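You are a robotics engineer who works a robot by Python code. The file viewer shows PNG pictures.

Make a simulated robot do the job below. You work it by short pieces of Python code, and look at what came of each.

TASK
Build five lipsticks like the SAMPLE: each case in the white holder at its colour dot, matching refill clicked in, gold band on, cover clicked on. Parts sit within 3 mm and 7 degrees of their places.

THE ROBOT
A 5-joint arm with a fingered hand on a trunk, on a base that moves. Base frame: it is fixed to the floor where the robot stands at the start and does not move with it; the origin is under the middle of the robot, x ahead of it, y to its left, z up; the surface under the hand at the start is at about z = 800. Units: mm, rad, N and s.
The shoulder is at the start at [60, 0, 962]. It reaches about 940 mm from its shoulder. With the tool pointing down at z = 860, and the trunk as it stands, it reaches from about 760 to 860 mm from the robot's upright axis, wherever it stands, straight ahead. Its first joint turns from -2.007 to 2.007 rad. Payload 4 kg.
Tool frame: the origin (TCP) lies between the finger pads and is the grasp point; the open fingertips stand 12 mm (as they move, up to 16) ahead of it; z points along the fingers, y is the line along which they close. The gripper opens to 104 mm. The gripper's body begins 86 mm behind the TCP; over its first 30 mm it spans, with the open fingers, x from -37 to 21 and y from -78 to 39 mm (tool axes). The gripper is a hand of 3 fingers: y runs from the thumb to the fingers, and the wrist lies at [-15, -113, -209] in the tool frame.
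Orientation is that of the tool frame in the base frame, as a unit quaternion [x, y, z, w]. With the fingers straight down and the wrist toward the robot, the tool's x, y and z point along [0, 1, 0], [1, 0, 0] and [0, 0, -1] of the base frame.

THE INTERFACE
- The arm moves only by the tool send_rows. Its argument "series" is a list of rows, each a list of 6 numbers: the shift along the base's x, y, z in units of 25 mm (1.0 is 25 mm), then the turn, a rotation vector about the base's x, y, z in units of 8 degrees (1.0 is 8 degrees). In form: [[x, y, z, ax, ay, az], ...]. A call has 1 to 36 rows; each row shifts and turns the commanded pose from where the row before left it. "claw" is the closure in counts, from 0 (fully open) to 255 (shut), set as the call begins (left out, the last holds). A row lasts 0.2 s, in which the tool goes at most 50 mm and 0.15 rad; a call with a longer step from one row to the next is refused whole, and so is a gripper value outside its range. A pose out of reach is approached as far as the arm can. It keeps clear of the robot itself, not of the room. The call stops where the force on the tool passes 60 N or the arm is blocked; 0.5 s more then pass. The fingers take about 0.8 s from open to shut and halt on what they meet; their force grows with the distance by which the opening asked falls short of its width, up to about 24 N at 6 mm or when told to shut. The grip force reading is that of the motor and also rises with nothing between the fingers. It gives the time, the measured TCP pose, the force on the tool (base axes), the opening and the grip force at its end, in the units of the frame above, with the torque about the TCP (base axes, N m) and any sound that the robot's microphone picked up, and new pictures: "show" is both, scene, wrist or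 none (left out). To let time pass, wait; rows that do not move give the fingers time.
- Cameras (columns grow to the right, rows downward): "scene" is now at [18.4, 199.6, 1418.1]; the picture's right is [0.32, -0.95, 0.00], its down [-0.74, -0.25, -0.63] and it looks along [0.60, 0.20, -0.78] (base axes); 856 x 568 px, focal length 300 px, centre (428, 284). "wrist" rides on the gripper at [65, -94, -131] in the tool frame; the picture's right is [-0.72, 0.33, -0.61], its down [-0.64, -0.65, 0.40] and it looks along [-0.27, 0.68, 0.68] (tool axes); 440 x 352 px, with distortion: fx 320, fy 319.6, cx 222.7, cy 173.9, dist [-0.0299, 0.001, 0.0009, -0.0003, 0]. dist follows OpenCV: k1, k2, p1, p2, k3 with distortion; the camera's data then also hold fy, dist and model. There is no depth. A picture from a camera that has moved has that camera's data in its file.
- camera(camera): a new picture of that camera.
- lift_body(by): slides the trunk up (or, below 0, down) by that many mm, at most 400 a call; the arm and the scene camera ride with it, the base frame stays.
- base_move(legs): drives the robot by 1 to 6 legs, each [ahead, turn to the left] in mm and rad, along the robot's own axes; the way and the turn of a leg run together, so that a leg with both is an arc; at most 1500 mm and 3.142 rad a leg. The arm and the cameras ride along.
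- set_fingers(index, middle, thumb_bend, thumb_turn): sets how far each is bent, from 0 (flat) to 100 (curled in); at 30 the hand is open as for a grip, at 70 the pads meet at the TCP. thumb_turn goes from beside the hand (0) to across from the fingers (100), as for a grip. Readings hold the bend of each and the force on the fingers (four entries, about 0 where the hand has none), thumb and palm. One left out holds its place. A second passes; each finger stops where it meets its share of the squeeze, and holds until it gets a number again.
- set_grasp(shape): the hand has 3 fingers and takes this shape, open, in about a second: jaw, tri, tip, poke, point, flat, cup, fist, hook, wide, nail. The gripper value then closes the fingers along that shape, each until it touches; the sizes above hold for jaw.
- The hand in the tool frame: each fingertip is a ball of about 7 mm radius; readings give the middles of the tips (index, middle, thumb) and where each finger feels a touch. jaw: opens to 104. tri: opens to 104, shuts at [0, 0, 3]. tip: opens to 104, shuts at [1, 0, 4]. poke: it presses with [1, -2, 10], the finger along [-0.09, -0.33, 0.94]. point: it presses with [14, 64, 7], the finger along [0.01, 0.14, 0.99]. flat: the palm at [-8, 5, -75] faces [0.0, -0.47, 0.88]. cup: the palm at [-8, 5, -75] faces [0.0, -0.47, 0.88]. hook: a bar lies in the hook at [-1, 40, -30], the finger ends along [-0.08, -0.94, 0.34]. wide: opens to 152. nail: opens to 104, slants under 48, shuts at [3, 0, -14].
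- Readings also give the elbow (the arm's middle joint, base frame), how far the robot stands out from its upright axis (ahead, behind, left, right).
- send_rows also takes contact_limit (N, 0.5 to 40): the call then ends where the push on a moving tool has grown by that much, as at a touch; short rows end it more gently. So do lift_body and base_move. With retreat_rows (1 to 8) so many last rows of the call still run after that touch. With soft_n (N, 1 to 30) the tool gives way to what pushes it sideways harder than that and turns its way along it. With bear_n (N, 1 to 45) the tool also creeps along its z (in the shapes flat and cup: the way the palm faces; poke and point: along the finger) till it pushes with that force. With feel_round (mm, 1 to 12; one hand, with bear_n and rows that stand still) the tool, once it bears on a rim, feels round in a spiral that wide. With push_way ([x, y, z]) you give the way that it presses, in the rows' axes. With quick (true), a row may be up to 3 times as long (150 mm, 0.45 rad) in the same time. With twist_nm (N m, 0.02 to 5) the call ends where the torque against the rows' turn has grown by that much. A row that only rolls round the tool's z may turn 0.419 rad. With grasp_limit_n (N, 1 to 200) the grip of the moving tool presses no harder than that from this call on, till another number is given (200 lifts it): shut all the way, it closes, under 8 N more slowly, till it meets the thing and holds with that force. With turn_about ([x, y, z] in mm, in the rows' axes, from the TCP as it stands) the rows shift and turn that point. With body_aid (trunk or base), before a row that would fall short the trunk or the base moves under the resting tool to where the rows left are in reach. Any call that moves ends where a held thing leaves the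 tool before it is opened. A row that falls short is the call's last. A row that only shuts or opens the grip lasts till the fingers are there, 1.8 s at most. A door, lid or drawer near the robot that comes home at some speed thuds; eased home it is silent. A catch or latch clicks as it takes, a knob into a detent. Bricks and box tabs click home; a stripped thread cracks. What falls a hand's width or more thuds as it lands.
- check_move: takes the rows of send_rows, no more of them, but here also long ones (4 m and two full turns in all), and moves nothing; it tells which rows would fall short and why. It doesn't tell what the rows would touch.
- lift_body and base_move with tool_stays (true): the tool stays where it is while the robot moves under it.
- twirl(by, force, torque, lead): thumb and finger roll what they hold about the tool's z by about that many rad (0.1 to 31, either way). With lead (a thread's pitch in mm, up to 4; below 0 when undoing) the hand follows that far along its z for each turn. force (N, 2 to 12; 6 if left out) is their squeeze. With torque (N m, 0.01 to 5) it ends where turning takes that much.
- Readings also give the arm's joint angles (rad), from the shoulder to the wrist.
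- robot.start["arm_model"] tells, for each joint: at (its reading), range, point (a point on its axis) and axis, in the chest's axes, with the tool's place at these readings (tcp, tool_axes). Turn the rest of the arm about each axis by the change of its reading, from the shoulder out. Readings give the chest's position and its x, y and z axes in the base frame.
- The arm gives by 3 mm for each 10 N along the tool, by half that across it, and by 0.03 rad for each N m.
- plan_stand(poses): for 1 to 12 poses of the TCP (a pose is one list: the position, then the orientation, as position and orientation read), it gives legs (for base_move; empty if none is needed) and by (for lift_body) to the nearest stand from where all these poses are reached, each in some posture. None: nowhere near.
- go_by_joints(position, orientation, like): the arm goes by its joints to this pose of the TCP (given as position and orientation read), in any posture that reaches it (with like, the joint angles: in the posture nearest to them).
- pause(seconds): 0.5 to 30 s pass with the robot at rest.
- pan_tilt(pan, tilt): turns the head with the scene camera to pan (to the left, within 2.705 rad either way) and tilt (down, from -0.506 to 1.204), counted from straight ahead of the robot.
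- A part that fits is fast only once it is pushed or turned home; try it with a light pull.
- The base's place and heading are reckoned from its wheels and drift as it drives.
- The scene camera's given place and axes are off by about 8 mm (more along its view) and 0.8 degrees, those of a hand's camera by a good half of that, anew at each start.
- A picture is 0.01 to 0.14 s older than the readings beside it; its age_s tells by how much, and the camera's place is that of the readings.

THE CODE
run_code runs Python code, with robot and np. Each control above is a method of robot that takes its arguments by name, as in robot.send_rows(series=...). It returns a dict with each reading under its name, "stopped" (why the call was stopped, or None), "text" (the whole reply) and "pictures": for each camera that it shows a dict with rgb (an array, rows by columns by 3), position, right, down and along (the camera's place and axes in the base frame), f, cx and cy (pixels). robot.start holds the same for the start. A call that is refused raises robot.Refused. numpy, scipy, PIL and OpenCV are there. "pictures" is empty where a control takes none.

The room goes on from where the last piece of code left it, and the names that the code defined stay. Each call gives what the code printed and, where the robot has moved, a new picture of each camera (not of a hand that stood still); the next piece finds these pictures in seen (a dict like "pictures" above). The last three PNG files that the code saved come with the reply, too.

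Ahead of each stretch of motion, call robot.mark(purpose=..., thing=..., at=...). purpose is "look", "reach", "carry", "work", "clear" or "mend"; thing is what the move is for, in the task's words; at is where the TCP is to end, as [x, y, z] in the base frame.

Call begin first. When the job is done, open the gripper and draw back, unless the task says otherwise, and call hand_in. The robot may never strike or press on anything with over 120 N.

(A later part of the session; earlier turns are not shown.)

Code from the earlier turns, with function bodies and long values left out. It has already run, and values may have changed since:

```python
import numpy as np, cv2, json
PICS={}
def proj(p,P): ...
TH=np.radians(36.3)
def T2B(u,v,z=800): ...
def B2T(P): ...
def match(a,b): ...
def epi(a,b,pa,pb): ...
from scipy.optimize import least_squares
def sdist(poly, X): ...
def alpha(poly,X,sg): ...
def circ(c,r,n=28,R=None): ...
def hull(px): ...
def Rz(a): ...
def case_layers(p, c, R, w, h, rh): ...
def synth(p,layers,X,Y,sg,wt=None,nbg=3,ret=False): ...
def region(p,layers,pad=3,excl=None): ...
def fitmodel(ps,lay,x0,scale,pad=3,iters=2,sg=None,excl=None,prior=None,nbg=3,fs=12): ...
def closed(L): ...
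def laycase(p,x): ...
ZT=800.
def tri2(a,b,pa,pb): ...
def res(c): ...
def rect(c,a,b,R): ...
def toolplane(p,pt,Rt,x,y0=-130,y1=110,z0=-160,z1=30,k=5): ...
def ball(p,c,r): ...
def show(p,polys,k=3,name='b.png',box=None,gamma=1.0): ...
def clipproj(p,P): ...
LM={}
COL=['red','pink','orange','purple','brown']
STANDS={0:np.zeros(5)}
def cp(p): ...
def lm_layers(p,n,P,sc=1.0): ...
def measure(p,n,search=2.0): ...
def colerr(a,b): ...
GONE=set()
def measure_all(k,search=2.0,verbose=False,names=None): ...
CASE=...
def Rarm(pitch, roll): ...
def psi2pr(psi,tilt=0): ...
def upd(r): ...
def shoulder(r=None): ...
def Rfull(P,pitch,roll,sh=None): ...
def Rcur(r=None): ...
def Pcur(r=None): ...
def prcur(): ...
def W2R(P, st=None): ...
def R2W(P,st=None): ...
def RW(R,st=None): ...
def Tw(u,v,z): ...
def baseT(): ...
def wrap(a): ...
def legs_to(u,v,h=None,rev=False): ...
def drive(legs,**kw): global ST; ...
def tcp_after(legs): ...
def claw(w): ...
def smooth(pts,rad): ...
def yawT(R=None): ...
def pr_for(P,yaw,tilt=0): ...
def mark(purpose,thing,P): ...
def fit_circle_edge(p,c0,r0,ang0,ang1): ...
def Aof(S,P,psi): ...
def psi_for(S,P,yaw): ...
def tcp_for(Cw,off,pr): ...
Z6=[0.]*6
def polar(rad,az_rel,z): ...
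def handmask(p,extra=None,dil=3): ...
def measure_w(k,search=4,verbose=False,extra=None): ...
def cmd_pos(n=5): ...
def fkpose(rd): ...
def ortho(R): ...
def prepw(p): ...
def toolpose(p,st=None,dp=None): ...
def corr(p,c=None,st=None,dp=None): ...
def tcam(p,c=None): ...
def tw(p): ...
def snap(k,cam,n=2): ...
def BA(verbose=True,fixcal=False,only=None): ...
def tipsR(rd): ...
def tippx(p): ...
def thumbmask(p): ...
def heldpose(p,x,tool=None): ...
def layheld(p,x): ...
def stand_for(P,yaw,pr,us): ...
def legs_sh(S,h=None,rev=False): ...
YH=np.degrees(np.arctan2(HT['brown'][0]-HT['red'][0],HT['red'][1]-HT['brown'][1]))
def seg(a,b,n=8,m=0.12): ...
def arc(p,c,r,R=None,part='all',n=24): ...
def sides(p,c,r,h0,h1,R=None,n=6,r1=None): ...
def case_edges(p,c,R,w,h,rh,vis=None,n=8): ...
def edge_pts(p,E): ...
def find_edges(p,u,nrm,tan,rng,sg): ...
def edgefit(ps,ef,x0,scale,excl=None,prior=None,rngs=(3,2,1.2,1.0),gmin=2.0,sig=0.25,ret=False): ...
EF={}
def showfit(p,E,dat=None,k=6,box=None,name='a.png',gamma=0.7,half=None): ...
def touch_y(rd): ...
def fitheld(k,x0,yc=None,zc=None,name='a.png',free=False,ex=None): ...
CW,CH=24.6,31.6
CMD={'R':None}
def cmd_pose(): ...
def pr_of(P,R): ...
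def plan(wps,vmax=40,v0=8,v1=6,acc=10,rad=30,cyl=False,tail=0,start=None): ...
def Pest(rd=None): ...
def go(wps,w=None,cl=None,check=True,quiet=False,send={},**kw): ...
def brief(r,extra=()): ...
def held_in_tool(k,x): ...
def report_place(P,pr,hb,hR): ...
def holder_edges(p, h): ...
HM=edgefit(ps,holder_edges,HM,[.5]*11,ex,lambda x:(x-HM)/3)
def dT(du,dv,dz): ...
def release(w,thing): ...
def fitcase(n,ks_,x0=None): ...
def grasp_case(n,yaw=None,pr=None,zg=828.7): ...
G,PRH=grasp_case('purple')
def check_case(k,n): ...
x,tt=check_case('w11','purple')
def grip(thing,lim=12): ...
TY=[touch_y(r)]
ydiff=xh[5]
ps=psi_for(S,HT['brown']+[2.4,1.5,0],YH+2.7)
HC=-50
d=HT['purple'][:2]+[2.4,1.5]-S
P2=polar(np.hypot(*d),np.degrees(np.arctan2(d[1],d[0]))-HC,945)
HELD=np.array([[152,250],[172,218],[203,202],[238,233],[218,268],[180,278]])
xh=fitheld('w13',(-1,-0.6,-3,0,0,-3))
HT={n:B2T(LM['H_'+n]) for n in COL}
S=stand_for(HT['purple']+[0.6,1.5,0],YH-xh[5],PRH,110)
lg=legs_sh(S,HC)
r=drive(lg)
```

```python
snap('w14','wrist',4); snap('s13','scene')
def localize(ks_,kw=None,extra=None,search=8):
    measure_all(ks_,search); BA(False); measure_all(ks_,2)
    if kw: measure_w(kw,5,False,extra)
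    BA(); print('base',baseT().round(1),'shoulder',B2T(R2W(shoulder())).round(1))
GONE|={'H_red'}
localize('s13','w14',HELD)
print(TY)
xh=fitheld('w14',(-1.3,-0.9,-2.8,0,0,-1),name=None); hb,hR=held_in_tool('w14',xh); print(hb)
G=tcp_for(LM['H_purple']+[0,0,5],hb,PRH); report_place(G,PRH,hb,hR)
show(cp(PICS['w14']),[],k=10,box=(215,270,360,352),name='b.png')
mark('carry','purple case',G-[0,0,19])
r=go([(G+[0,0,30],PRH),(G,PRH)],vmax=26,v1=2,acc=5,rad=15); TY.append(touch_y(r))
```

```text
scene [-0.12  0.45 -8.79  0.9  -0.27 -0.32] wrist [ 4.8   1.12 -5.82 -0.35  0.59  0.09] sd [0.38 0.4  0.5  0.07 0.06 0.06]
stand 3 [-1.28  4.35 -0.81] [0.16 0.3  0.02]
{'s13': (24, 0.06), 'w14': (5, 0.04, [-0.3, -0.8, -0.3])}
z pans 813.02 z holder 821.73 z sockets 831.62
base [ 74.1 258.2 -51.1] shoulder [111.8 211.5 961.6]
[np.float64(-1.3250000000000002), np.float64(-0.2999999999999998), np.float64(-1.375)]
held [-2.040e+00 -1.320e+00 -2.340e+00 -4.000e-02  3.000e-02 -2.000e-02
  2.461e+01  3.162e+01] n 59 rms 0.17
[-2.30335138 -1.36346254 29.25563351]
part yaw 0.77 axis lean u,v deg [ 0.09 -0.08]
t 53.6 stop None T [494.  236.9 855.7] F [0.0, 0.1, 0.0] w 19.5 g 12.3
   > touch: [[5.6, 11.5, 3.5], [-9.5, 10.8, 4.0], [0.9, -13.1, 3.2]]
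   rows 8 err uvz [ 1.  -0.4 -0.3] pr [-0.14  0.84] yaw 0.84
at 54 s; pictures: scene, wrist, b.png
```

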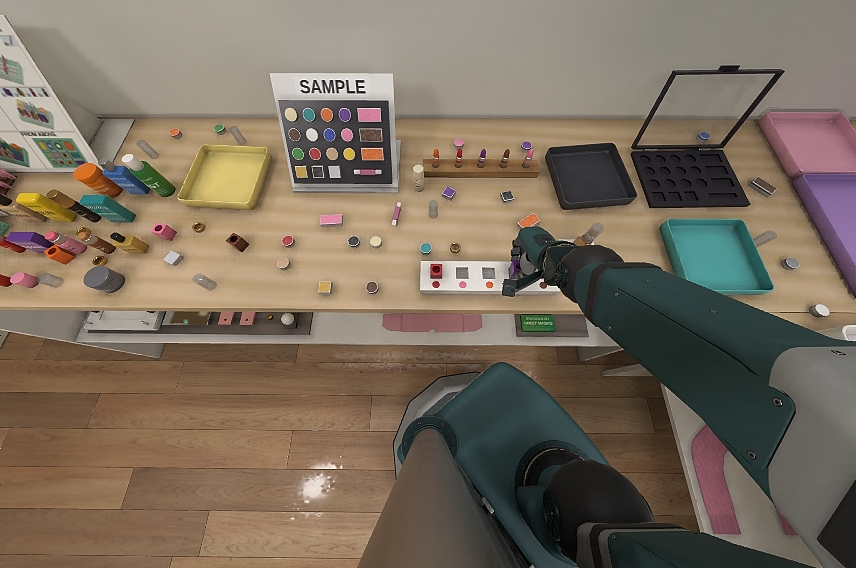

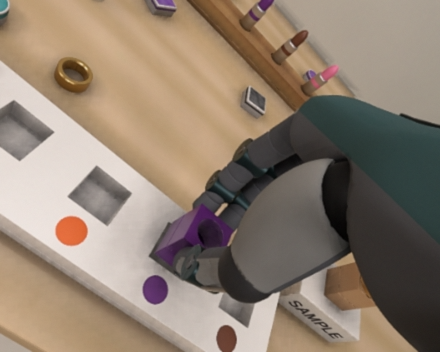

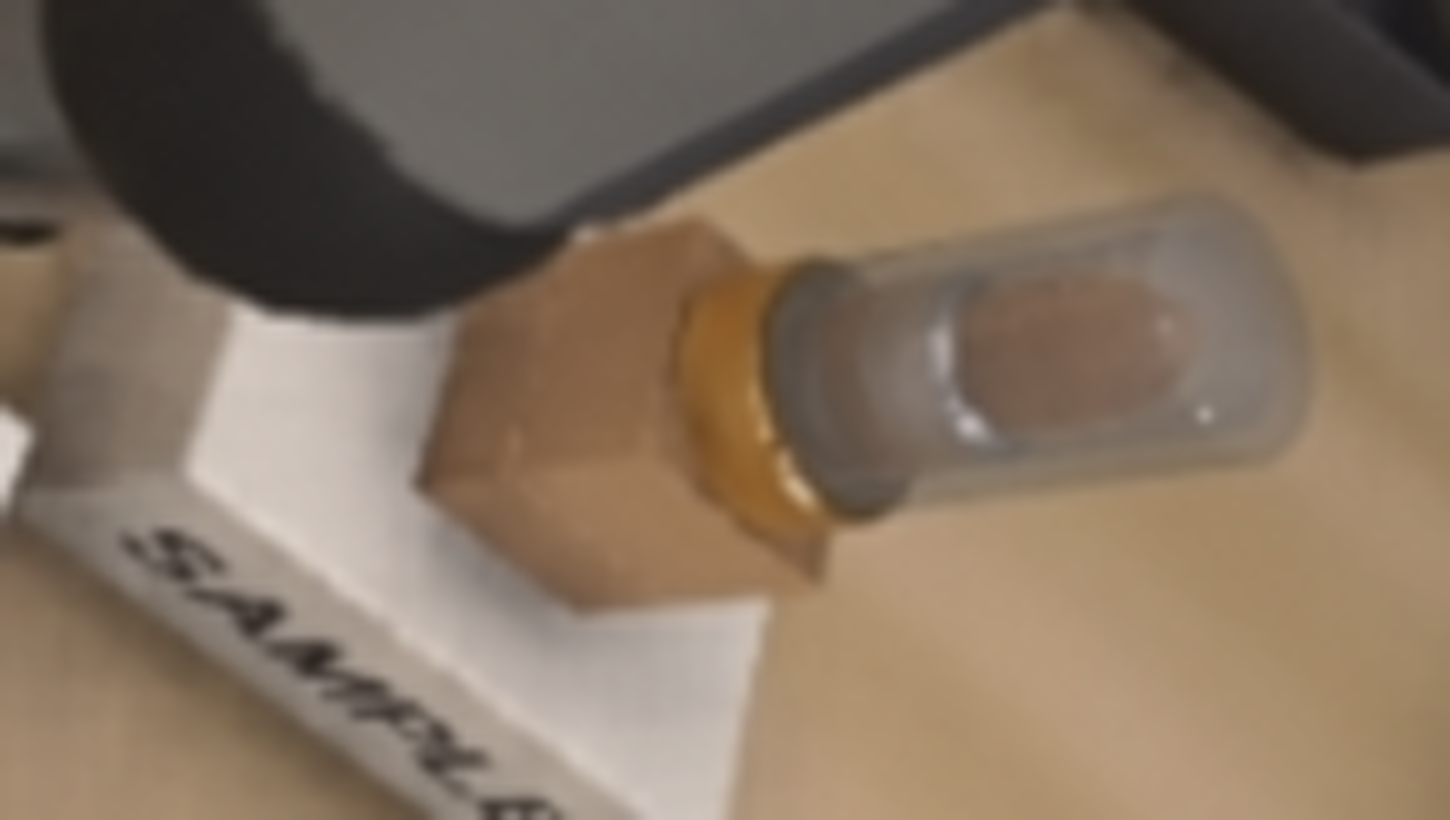

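```python
np.set_printoptions(suppress=True)
TOPH={'red':18}   # how high things stand above the holder top in each pocket
def HC_(n):
    i=COL.index(n); return T2B(HM[0],HM[1],HM[2])+Rz(TH+np.radians(HM[3]))@[0,(2-i)*HM[4],0]
def occmask(p):
    m=np.zeros(p['rgb'].shape[:2],np.uint8)
    for n,h in TOPH.items():
        c=HC_(n); P=np.vstack([rect(c+[0,0,2],27,27,Rz(TH)),rect(c+[0,0,18],27,27,Rz(TH))])
        for PP in [P]+([np.vstack([circ(c+[0,0,18],13),circ(c+[0,0,h],12)])] if h>19 else []):
            if ((PP-p['position'])@p['along']).min()>20: cv2.fillPoly(m,[np.round(hull(proj(p,PP))).astype(np.int32)],1)
    return cv2.dilate(m,np.ones((5,5),np.uint8))>0
def refine_w(k,extra=None,name=None):
    P=PICS[k]; p0=cp(P); ex=handmask(P,extra)|occmask(p0); st=STANDS[P['st']]; dp=P['dp'].copy()
    sg=np.array([.5,.5,.5,.07,.07,.07]); E=holder_edges(p0,HM); X=np.vstack([e[0] for e in E]); front=(X-p0['position'])@p0['along']>40
    for rng in (3,2,1.2):
        p=corr(P,None,st,dp); u,nrm,tan=edge_pts(p,E); u=np.where(front[:,None],u,-50); off,g=find_edges(p,u,nrm,tan,rng,0.9)
        ii=np.clip(np.round(u).astype(int),0,[439,351]); ok=(g>2)&(u[:,0]>3)&(u[:,1]>3)&(u[:,0]<436)&(u[:,1]<348)&~ex[ii[:,1],ii[:,0]]&front
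        q=u+off[:,None]*nrm; w=ok*np.clip(g/8,0,1)
        def f(d):
            r=((proj(corr(P,None,st,d),X[ok])-q[ok])*nrm[ok]).sum(1)*w[ok]/0.4; c=1.0 if rng<2.5 else 3
            return np.r_[np.sign(r)*c*np.sqrt(np.log1p((r/c)**2)),d/sg]
        o=least_squares(f,dp,x_scale=sg,jac=lambda d:np.stack([(f(d+1e-3*e)-f(d-1e-3*e))/2e-3 for e in np.eye(6)],1)); dp=o.x
    P['dp']=dp; print('dp',dp.round(2),'n',ok.sum(),'med',round(np.median(abs(o.fun[:-6]))*0.4,2))
    if name: showfit(cp(P),E,(q,nrm,w),k=3,box=(0,0,440,352),name=name)
snap('w15','wrist',3); measure_w('w15',4,False,HELD); BA(False)
print([B2T(LM['H_'+n]-HC_(n)).round(2) for n in COL])
refine_w('w15',HELD)
xh=fitheld('w15',(-1.8,-1.1,-2.7,0,0,0)); c,R=heldpose(PICS['w15'],xh); off=B2T(c-HC_('purple')); print('bottom - pocket',off.round(2),np.degrees((Rz(-TH)@R)[:2,2]).round(2),np.degrees(np.arctan2(R[1,0],R[0,0])-TH))
def insert_case(n,off):
    P0=CMD['P'].copy(); G=P0+dT(-off[0],-off[1],-off[2]-15.6)
    mark('carry',n+' case',G)
    r=go([(P0+dT(-off[0],-off[1],-2.5),PRH),(G,PRH)],rad=1,v0=3,v1=2,acc=1,vmax=4,send=dict(contact_limit=3))
    print('depth',round(P0[2]-cmd_pos(2).mean(0)[2]-off[2],1)); return r
assert np.abs(off[:2]).max()<2.5
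r=insert_case('purple',off)
```

```text
[array([-0.04,  0.01,  0.18]), array([-0.03,  0.03,  0.15]), array([-0.05,  0.04,  0.19]), array([-0.  ,  0.05,  0.16]), array([-0.  ,  0.13,  0.19])]
dp [-0.55 -0.41  0.34 -0.04 -0.01  0.07] n 142 med 0.07
held [-1.23 -1.28 -2.67 -0.11  0.91 -1.57 24.62 31.62] n 59 rms 0.12
bottom - pocket [-0.09  0.46  5.39] [0.91 0.11] -0.6629362099833214
t 55.8 stop stopped in row 7: the force on the tool changed by as much as was asked; the commanded pose now lies on the row's line, as far along as the tool got T [493.3 236.7 835.9] F [1.1, -0.5, 1.5] w 19.8 g 12.0
   > touch: [[6.4, 11.8, 4.8], [-9.6, 11.2, 3.9], [0.3, -13.3, 2.9]]
   > stopped in row 7: the force on the tool changed by as much as was asked; the commanded pose now lies on the row's line, as far along as the tool got
   rows 7 err uvz [ 0.1 -0.1  0.9] pr [0.01 0.7 ] yaw 0.94
depth 14.5
at 56 s; pictures: scene, wrist, a.png
```

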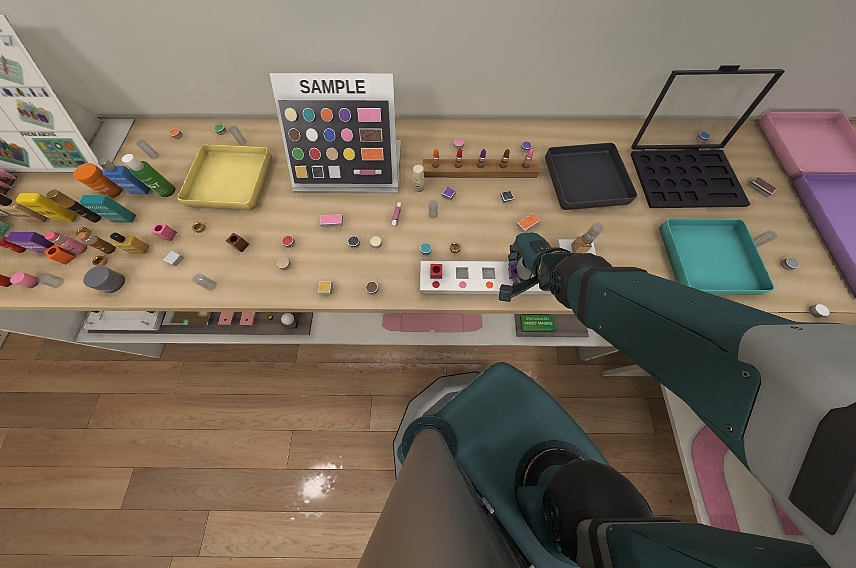

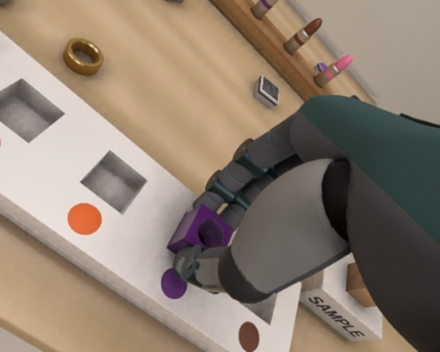

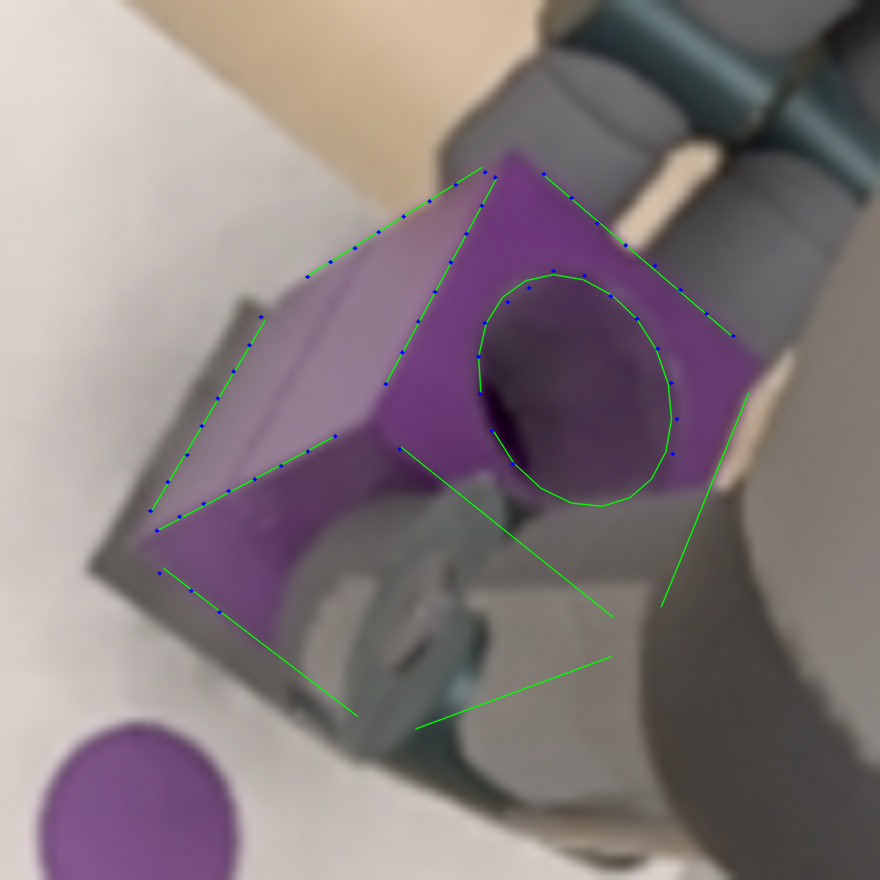

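```python
TOPH['purple']=18; GONE.add('H_purple')
CASE['brown']=fitcase('brown',['s12','s13'],[*B2T(LM['S_brown'])[:2],-31])
PRB=pr_for(W2R(HC_('brown')+T2B(1.3,1.5,0)),YH+1.6)
G,_=grasp_case('brown',pr=PRB); print(B2T(R2W(G)),np.degrees(PRB),yawT(Rfull(G,*PRB)[0]))
wps=[(Pcur()+[0,0,55],None),(G+[0,0,62],PRB),(G,PRB)]
rows=plan(wps,rad=30,vmax=44,v1=3,cyl=True); print(len(rows),robot.check_move(series=rows)['text'])
```

```text
brown [561.22 849.   -28.61] 15.3
[560.21729445 852.23197448 828.46909795] [ 0.41787764 -9.94591748] 62.31754773549707
22 every row is in reach
fingertips at the last pose, as now bent (base frame): [[-71.0, 1029.0, 824.0], [-54.0, 1032.0, 826.0], [-61.0, 997.0, 825.0]]
at 56 s; pictures: scene, wrist
```

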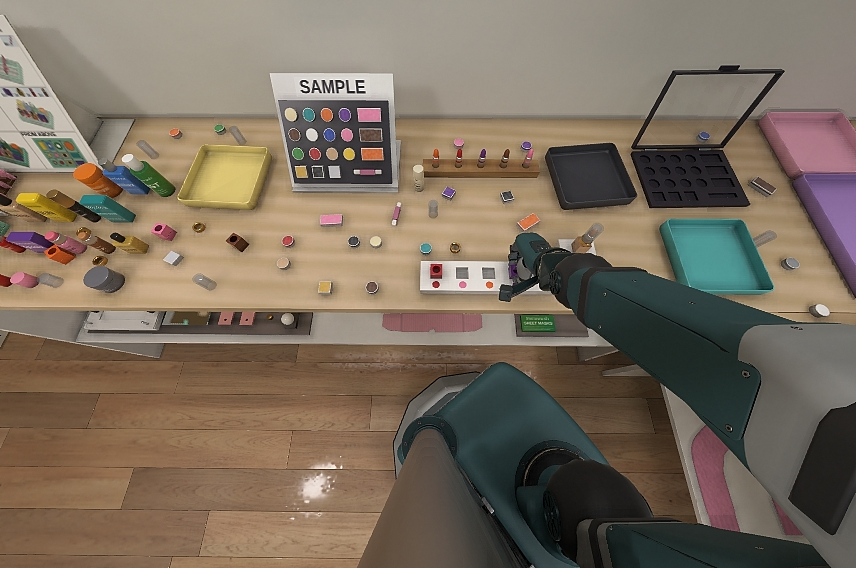

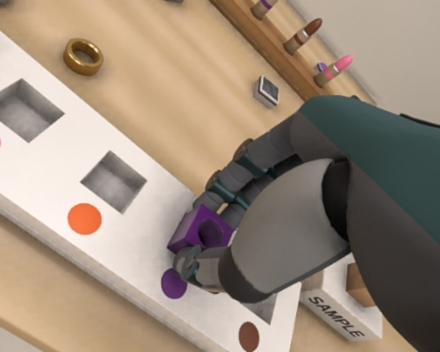

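```python
release(42,'purple case')
PRH=PRB
mark('reach','brown case',G)
r=go(wps,rad=30,vmax=44,v1=3,cyl=True)
snap('w16','wrist',3); snap('s14','scene'); measure_all('s14',2); measure_w('w16',4,False,HELD); BA(False)
x,tt=check_case('w16','brown')
show(cp(PICS['w16']),[],k=5,box=(0,0,330,220),name='b.png',gamma=0.8)
```

```text
t 57.0 stop None T [493.7 236.8 836.2] F [0.32, 0.11, 0.71] w 41.1 g 0.1 finger forces: [0.0, 0.1, 0.0, 0.0, 0.1, 0.0]
t 61.9 stop None T [560.4 852.1 828.1] F [0.8, 0.4, -1.1] w 41.1 g 0.1
   rows 22 err uvz [ 0.2 -0.1 -0.4] pr [ 0.15 -9.9 ] yaw 62.3
brown [562.46 848.66  60.99] n 64 0.1 top in tool [-4.66 -2.33 -2.96] rel yaw -1.3
at 62 s; pictures: scene, wrist, a.png, b.png
```

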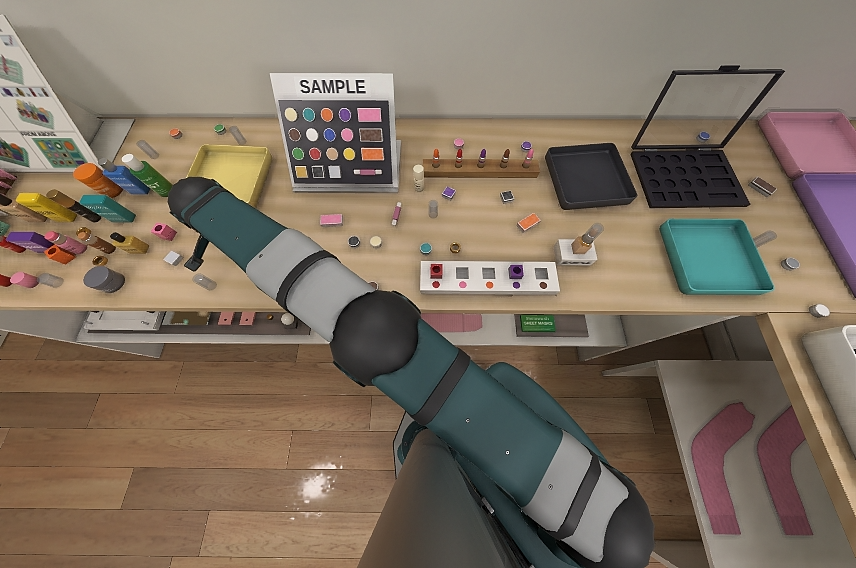

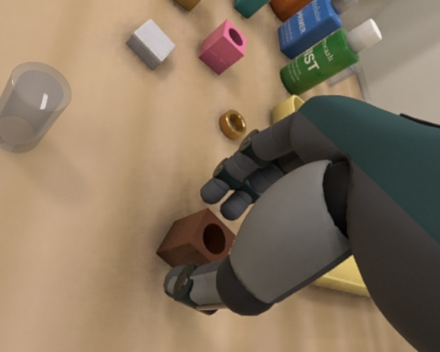

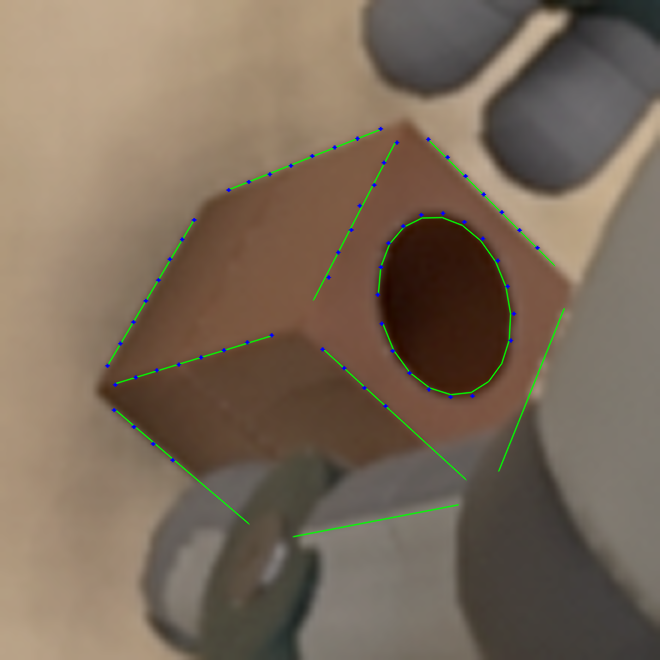

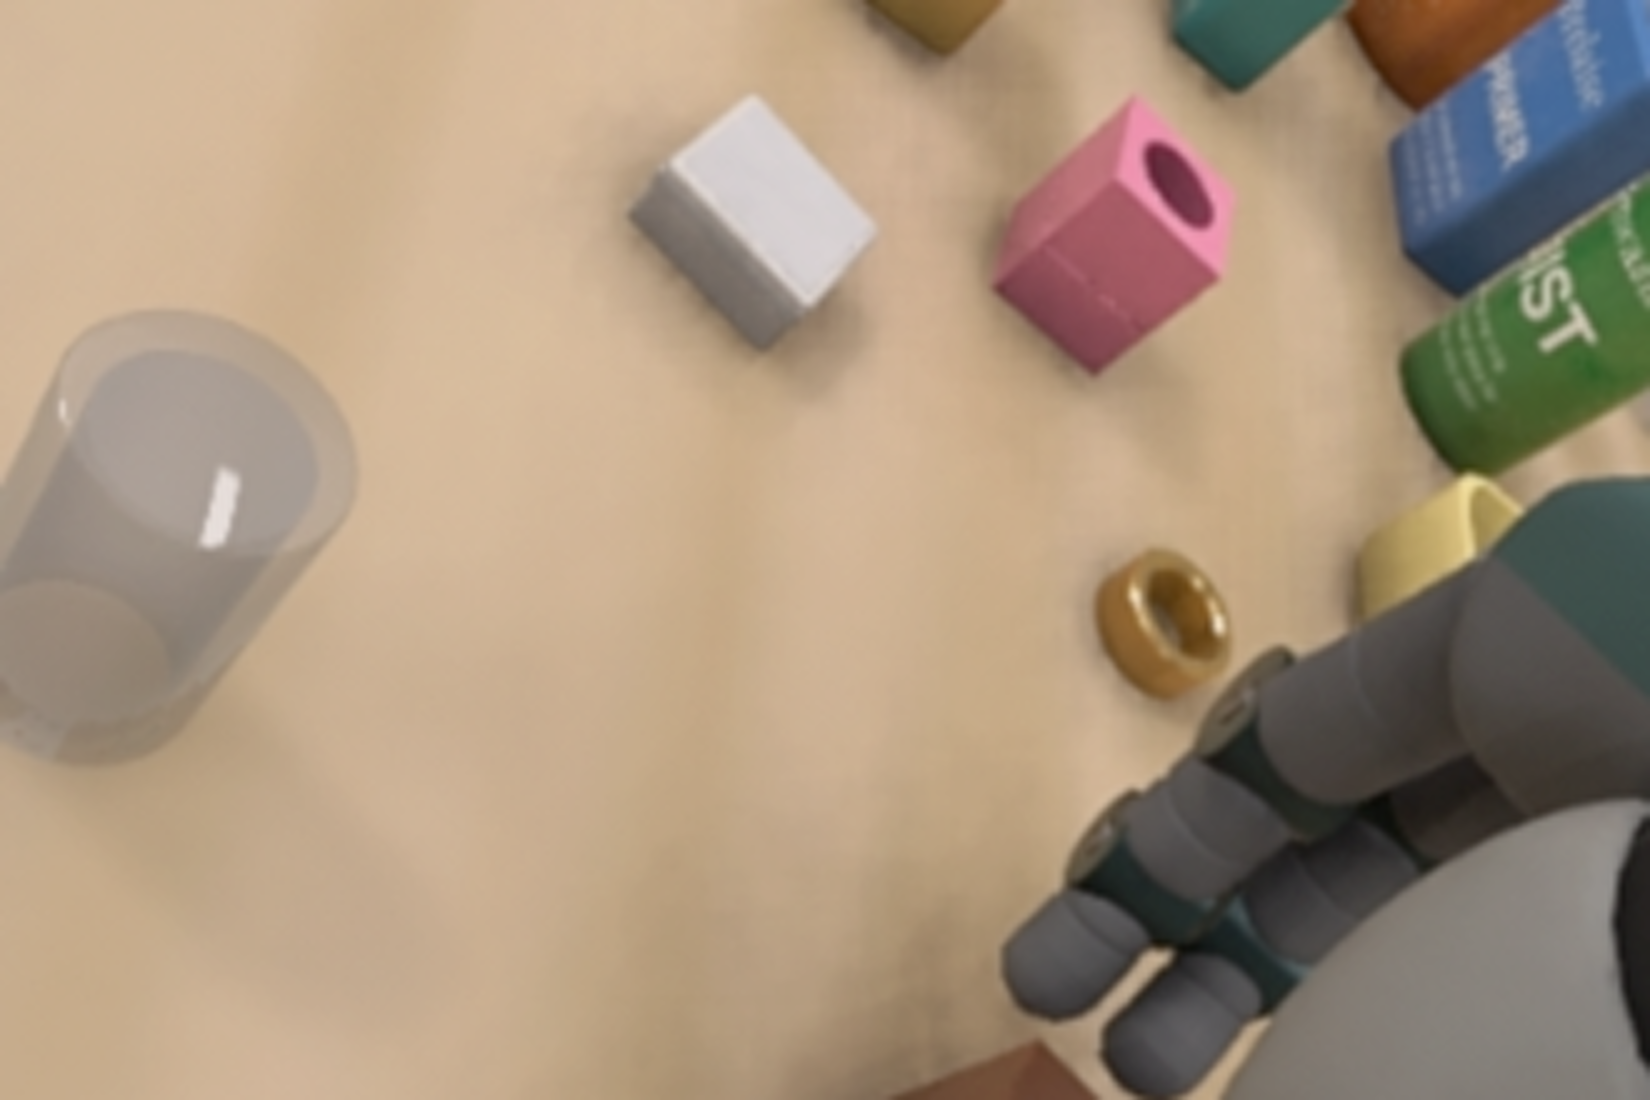

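```python
def grip(thing,lim=12,n=2):
    mark('reach',thing,Pcur())
    r=upd(robot.send_rows(series=[Z6]*n,claw=255,grasp_limit_n=lim)); brief(r,['finger forces','fingertips']); return r
r=grip('brown case'); GONE.add('S_brown'); TY=[touch_y(r)]
snap('w17','wrist'); xh=fitheld('w17',(-4,TY[0],tt[2],0,0,-1.5)); hb,hR=held_in_tool('w17',xh); print(hb)
G=tcp_for(HC_('brown')+[0,0,5],hb,PRH); report_place(G,PRH,hb,hR)
assert min(r['finger forces'][:2])>0.5
mark('carry','brown case',G-[0,0,19])
r=go([(Pcur()+[0,0,70],None),(G+[0,0,45],PRH),(G,PRH)],rad=30,vmax=42,v1=2,acc=7,cyl=True); TY.append(touch_y(r))
```

```text
t 63.4 stop None T [560.4 852.6 828.5] F [-0.13, 0.39, 0.16] w 21.0 g 12.0 finger forces: [7.6, 2.4, 0.0, 0.0, 10.2, 0.0] fingertips: [[6.5, 16.9, 4.2], [-10.7, 17.8, 3.9], [-0.9, -18.0, 2.7]]
   > touch: [[6.3, 12.0, 4.1], [-11.3, 13.4, 2.9], [-1.4, -12.8, 3.4]]
held [-5.08 -0.48 -2.38 -0.86  1.73  1.02 24.6  31.62] n 55 rms 0.12
[-2.25529686 -1.30503732 29.08719286]
part yaw 3.6 axis lean u,v deg [1.45 0.96]
t 68.9 stop None T [494.8 182.7 854.4] F [-0.7, 0.4, 0.2] w 19.6 g 12.3
   > touch: [[5.4, 12.0, 4.1], [-11.2, 11.5, 2.9], [-0.3, -13.1, 3.5]]
   rows 26 err uvz [ 1.6 -1.7 -0.8] pr [  0.45 -10.04] yaw 2.41
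at 69 s; pictures: scene, wrist, a.png
```

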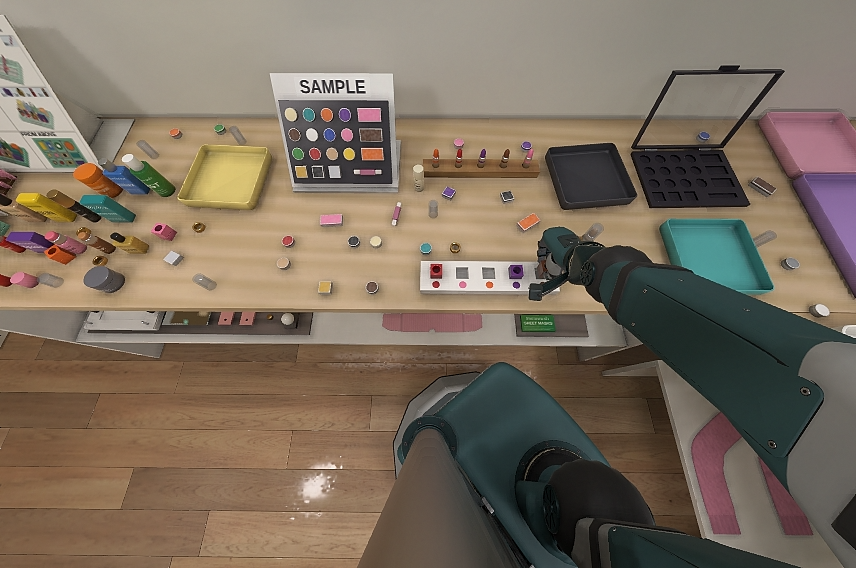

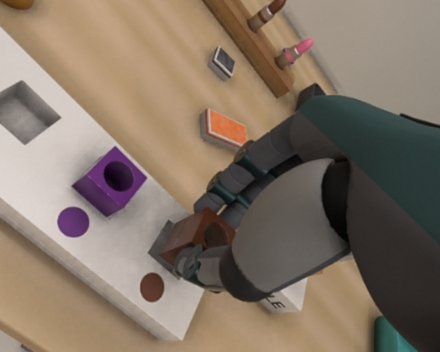

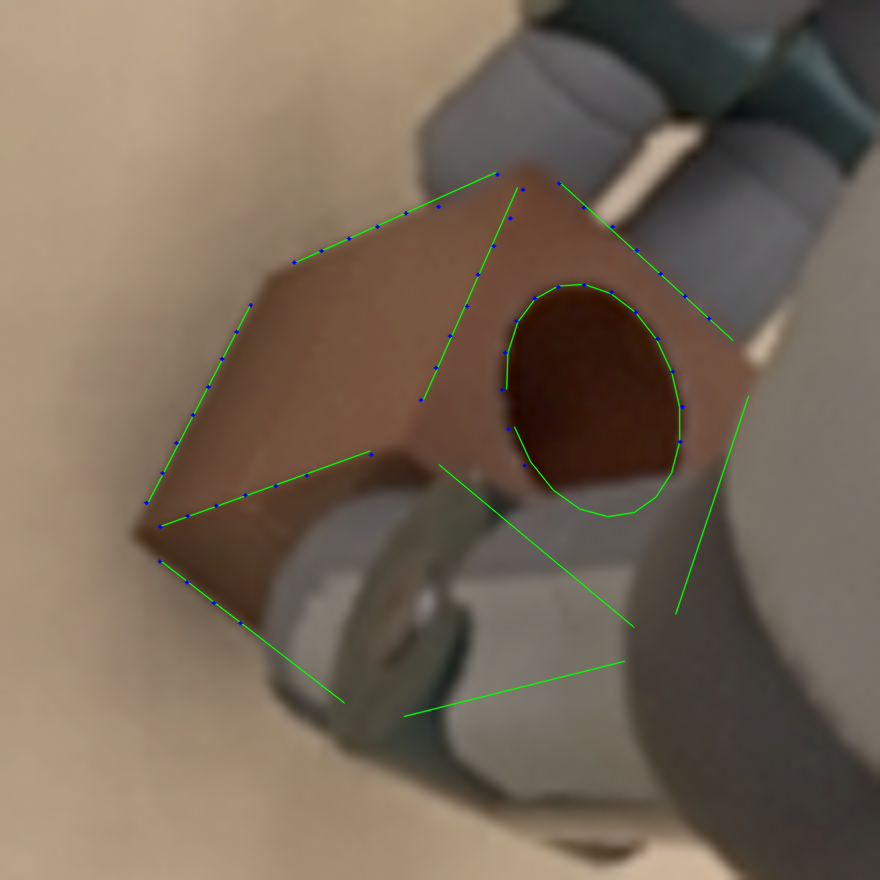

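```python
snap('w18','wrist',4); measure_w('w18',4,False,HELD); BA(False)
refine_w('w18',HELD); print(TY)
def offs(k,xh,n):
    c,R=heldpose(PICS[k],xh); off=B2T(c-HC_(n)); print('bottom - pocket',off.round(2),'lean',np.degrees((Rz(-TH)@R)[:2,2]).round(2),'yaw',np.degrees(np.arctan2(R[1,0],R[0,0])-TH).round(2)); return off
xh=fitheld('w18',(-4.7,-0.6,-2.7,0,0,0)); off=offs('w18',xh,'brown')
```

```text
dp [-0.21 -0.3   0.02  0.    0.02  0.03] n 93 med 0.07
[np.float64(-0.05000000000000071), np.float64(-0.6749999999999998)]
held [-5.09 -0.61 -2.92 -3.48  1.42  0.01 24.62 31.62] n 49 rms 0.12
bottom - pocket [ 0.83 -3.11  5.05] lean [1.27 3.53] yaw 2.44
at 69 s; pictures: a.png
```

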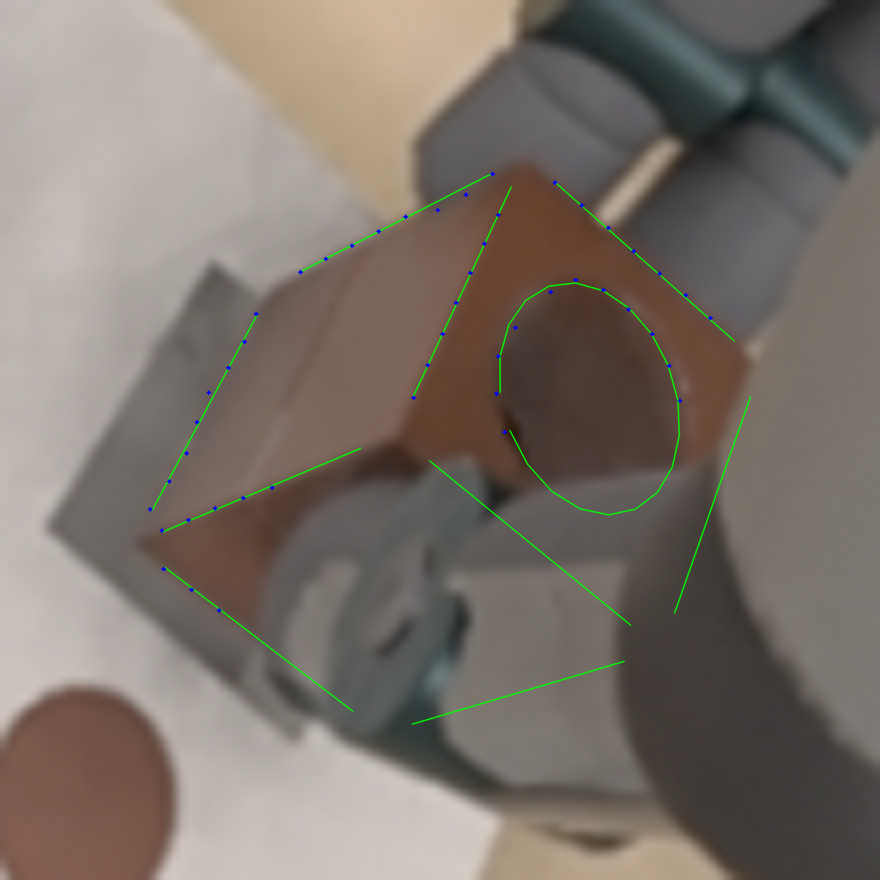

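```python
hb,hR=held_in_tool('w18',xh)
Pt,Rt=tw(PICS['w18']); Pt=W2R(Pt); bias=Pt-CMD['P']; print('bias',B2T(bias).round(2))
PRH=np.radians([-0.3,-6.8])
G=tcp_for(HC_('brown')+[0,0,2.5],hb,PRH); report_place(G,PRH,hb,hR)
G=G-0.5*bias
r=go([(G,PRH)],v0=4,v1=2,acc=2,vmax=7); TY.append(touch_y(r))
snap('w19','wrist',4); refine_w('w19',HELD)
xh=fitheld('w19',(-5,-0.6,-2.8,-1.5,1,0)); off=offs('w19',xh,'brown')
```

```text
bias [ 0.91 -1.72 -0.56]
part yaw -0.12 axis lean u,v deg [1.92 1.37]
t 70.1 stop None T [494.1 185.7 853.6] F [0.3, -0.6, -0.1] w 19.6 g 12.3
   > touch: [[4.9, 12.1, 3.7], [-11.2, 12.3, 3.0], [0.3, -13.0, 3.1]]
   rows 5 err uvz [0.7 0.1 1.1] pr [-0.17 -6.82] yaw 0.03
dp [-0.43 -0.92 -0.58 -0.02  0.01  0.01] n 96 med 0.06
held [-5.12 -0.64 -2.92 -1.43  1.66 -0.01 24.62 31.61] n 50 rms 0.12
bottom - pocket [-0.23  0.58  3.16] lean [1.66 1.43] yaw 0.01
at 70 s; pictures: scene, wrist, a.png
```

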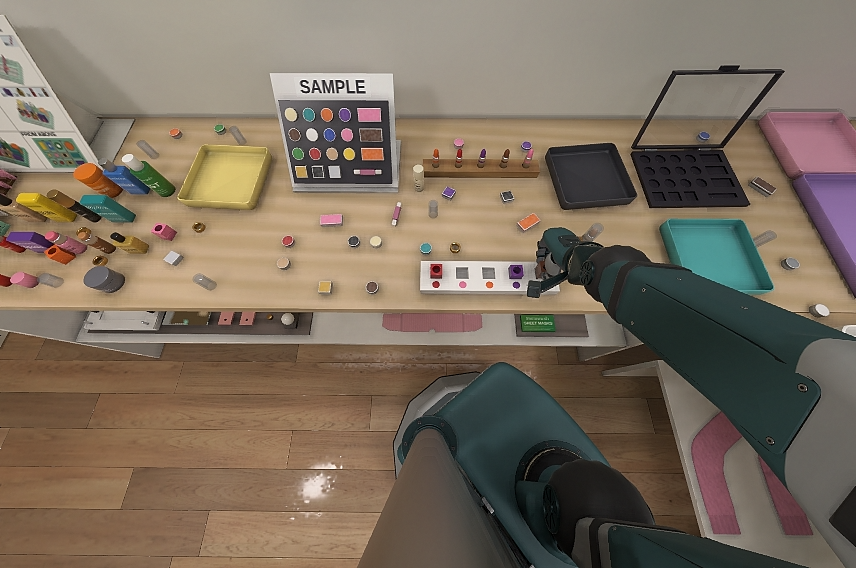

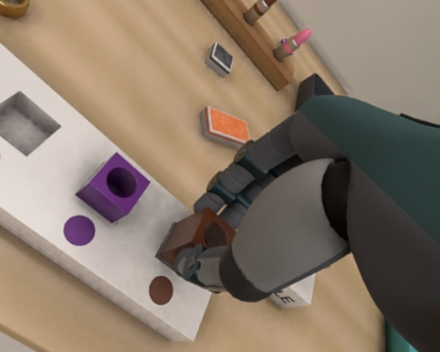

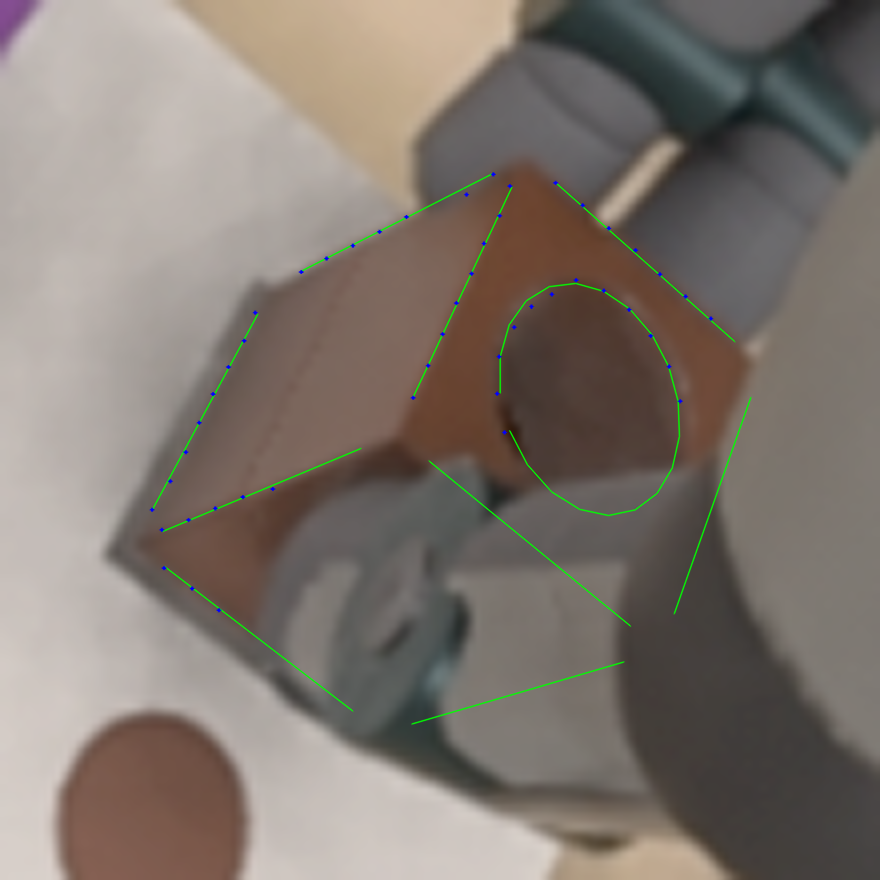

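```python
r=insert_case('brown',off+[0.2,0.1,0])
show(cp(PICS['s13']),[],k=8,box=(0,130,200,310),name='b.png')
```

```text
t 72.0 stop stopped in row 6: the force on the tool changed by as much as was asked; the commanded pose now lies on the row's line, as far along as the tool got T [493.9 184.4 835.9] F [0.2, -0.1, 1.4] w 19.7 g 11.5
   > touch: [[4.6, 11.7, 4.1], [-11.0, 12.0, 3.4], [-0.2, -12.8, 3.1]]
   > stopped in row 6: the force on the tool changed by as much as was asked; the commanded pose now lies on the row's line, as far along as the tool got
   rows 6 err uvz [ 0.5 -0.5  2.2] pr [-0.06 -6.77] yaw -0.11
depth 13.5
at 72 s; pictures: scene, wrist, b.png
```

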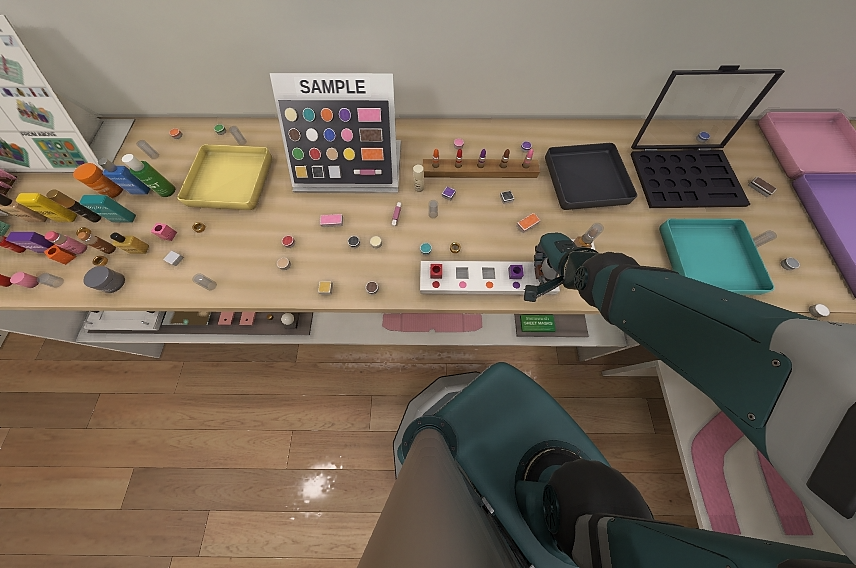

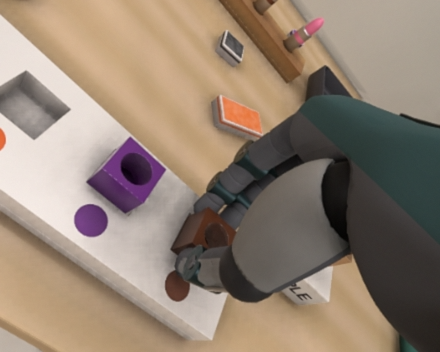

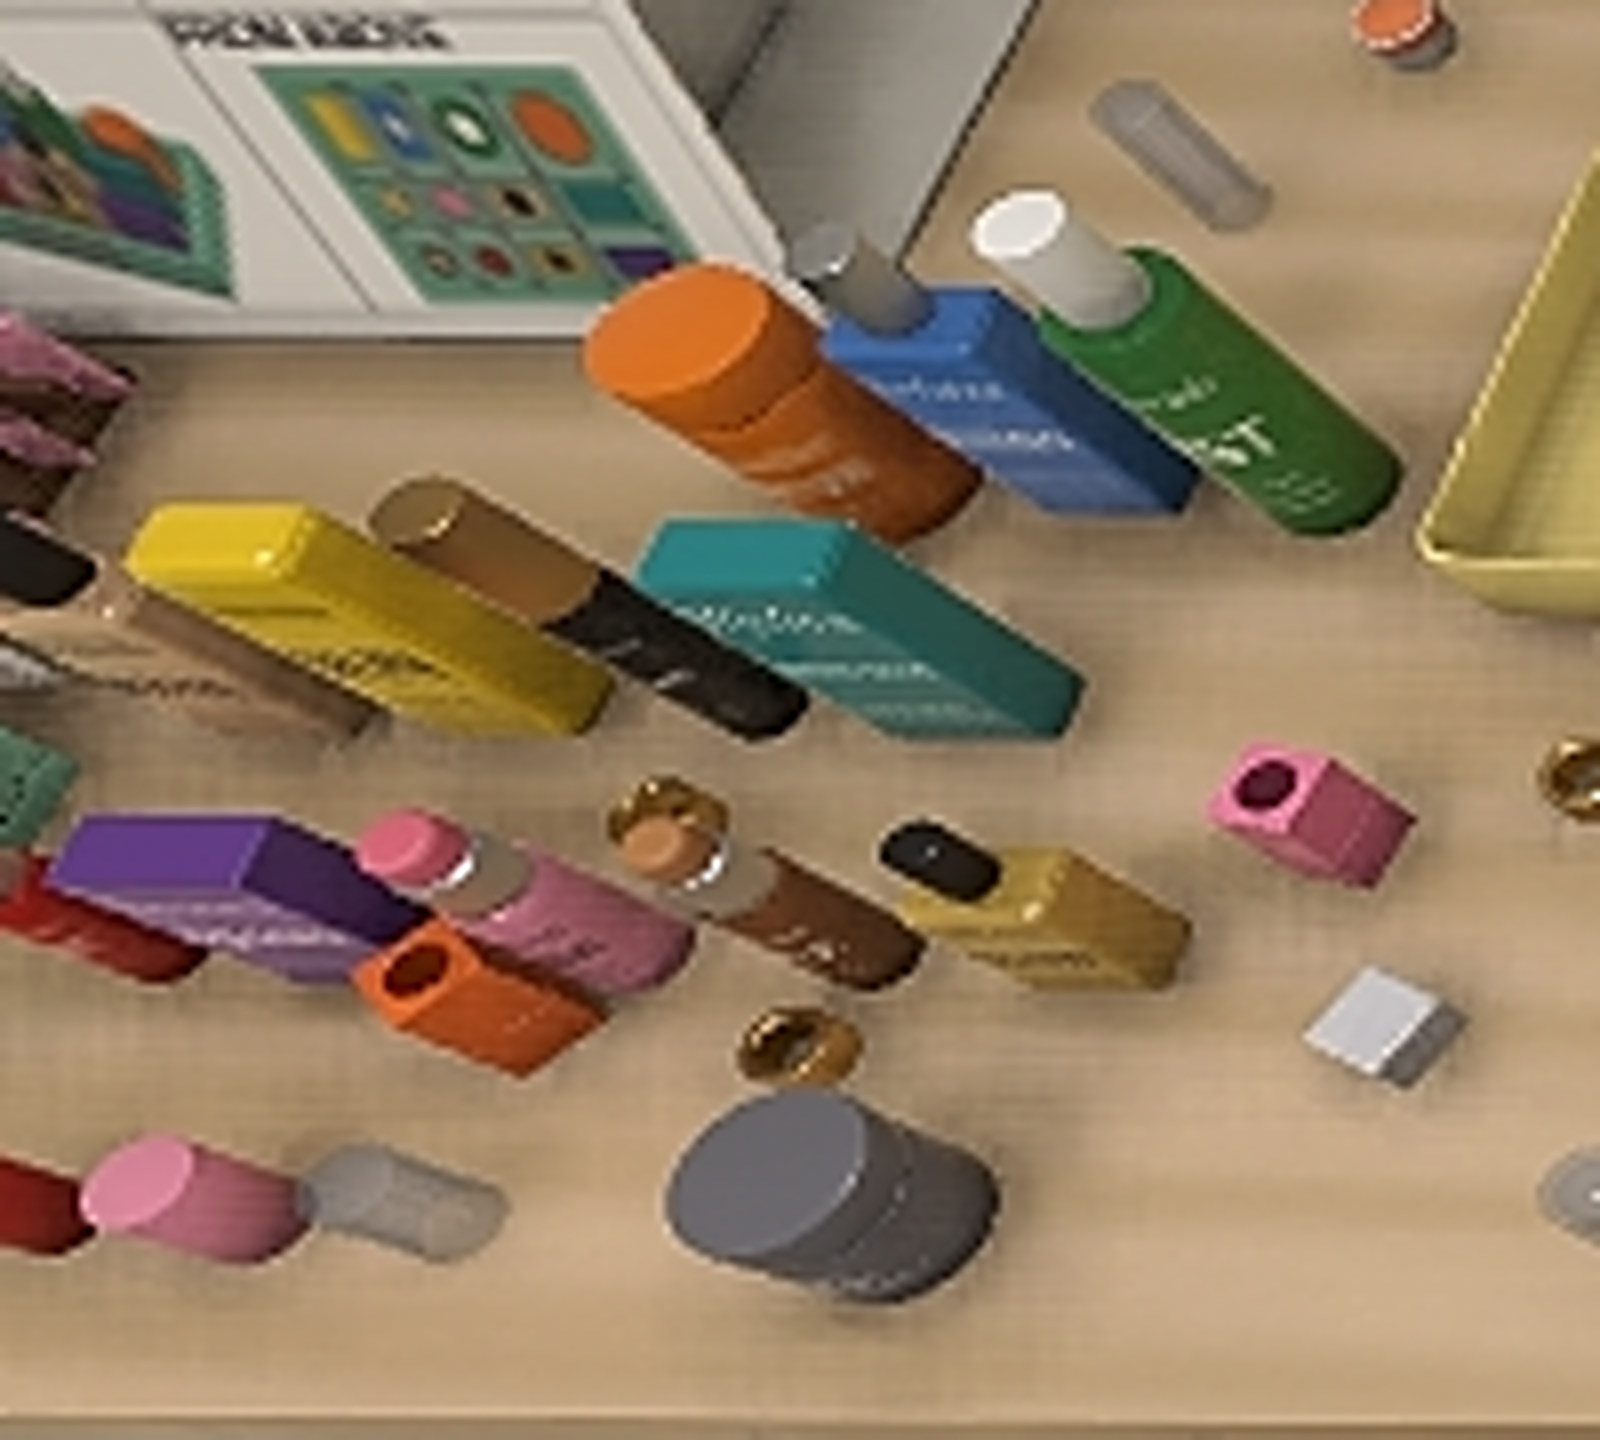

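```python
TOPH['brown']=18; GONE.add('H_brown')
CASE['pink']=fitcase('pink',['s13','s14','w16'],[*B2T(LM['S_pink'])[:2],-10.6])
PRH=np.array([0.,0.])
S=stand_for(CASE['pink'][:2]+[1.3,1.5],CASE['pink'][2]+1.0,PRH,100); print(S)
lg=legs_sh(S,None,True); print(lg)
hend=baseT()[2]+np.degrees(sum(l[1] for l in lg)); d=CASE['pink'][:2]-S
P2=polar(np.hypot(*d),np.degrees(np.arctan2(d[1],d[0]))-hend,935)
release(42,'brown case')
mark('reach','pink case',P2)
r=go([(Pcur()+[0,0,70],None),(P2,PRH)],rad=40,cyl=True,vmax=42)
mark('reach','pink case',tcp_after(lg))
r=drive(lg)
```

```text
pink [ 587.25 1024.46  -11.82] 13.9
[ 100.         1104.09955199]
base to [ 102. 1164.] -91.7
[[0.0, -0.7101846805988163], [-906.6549775424963, 0.0]]
t 73.2 stop None T [493.1 184.1 836.2] F [0.16, 0.17, 0.35] w 41.0 g 0.0 finger forces: [0.0, 0.0, 0.0, 0.0, 0.0, 0.0]
t 76.9 stop None T [529.6 469.4 932.4] F [0.1, 0.3, 0.5] w 41.0 g 0.1
   rows 13 err uvz [-3.7  0.9 -2.6] pr [-0.05  0.38] yaw 29.61
t 83.7 stop None T [ 585.4 1000.7  932.8] F [-0.4, 0.6, -0.4] w 41.0 g 0.0 robot x, y, heading: [-599.9, 961.9, -0.943] stands out: [286.0, 286.0, 550.0, 326.0]
base [ 100.8 1133.2  -91.2]
at 84 s; pictures: scene, wrist
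```

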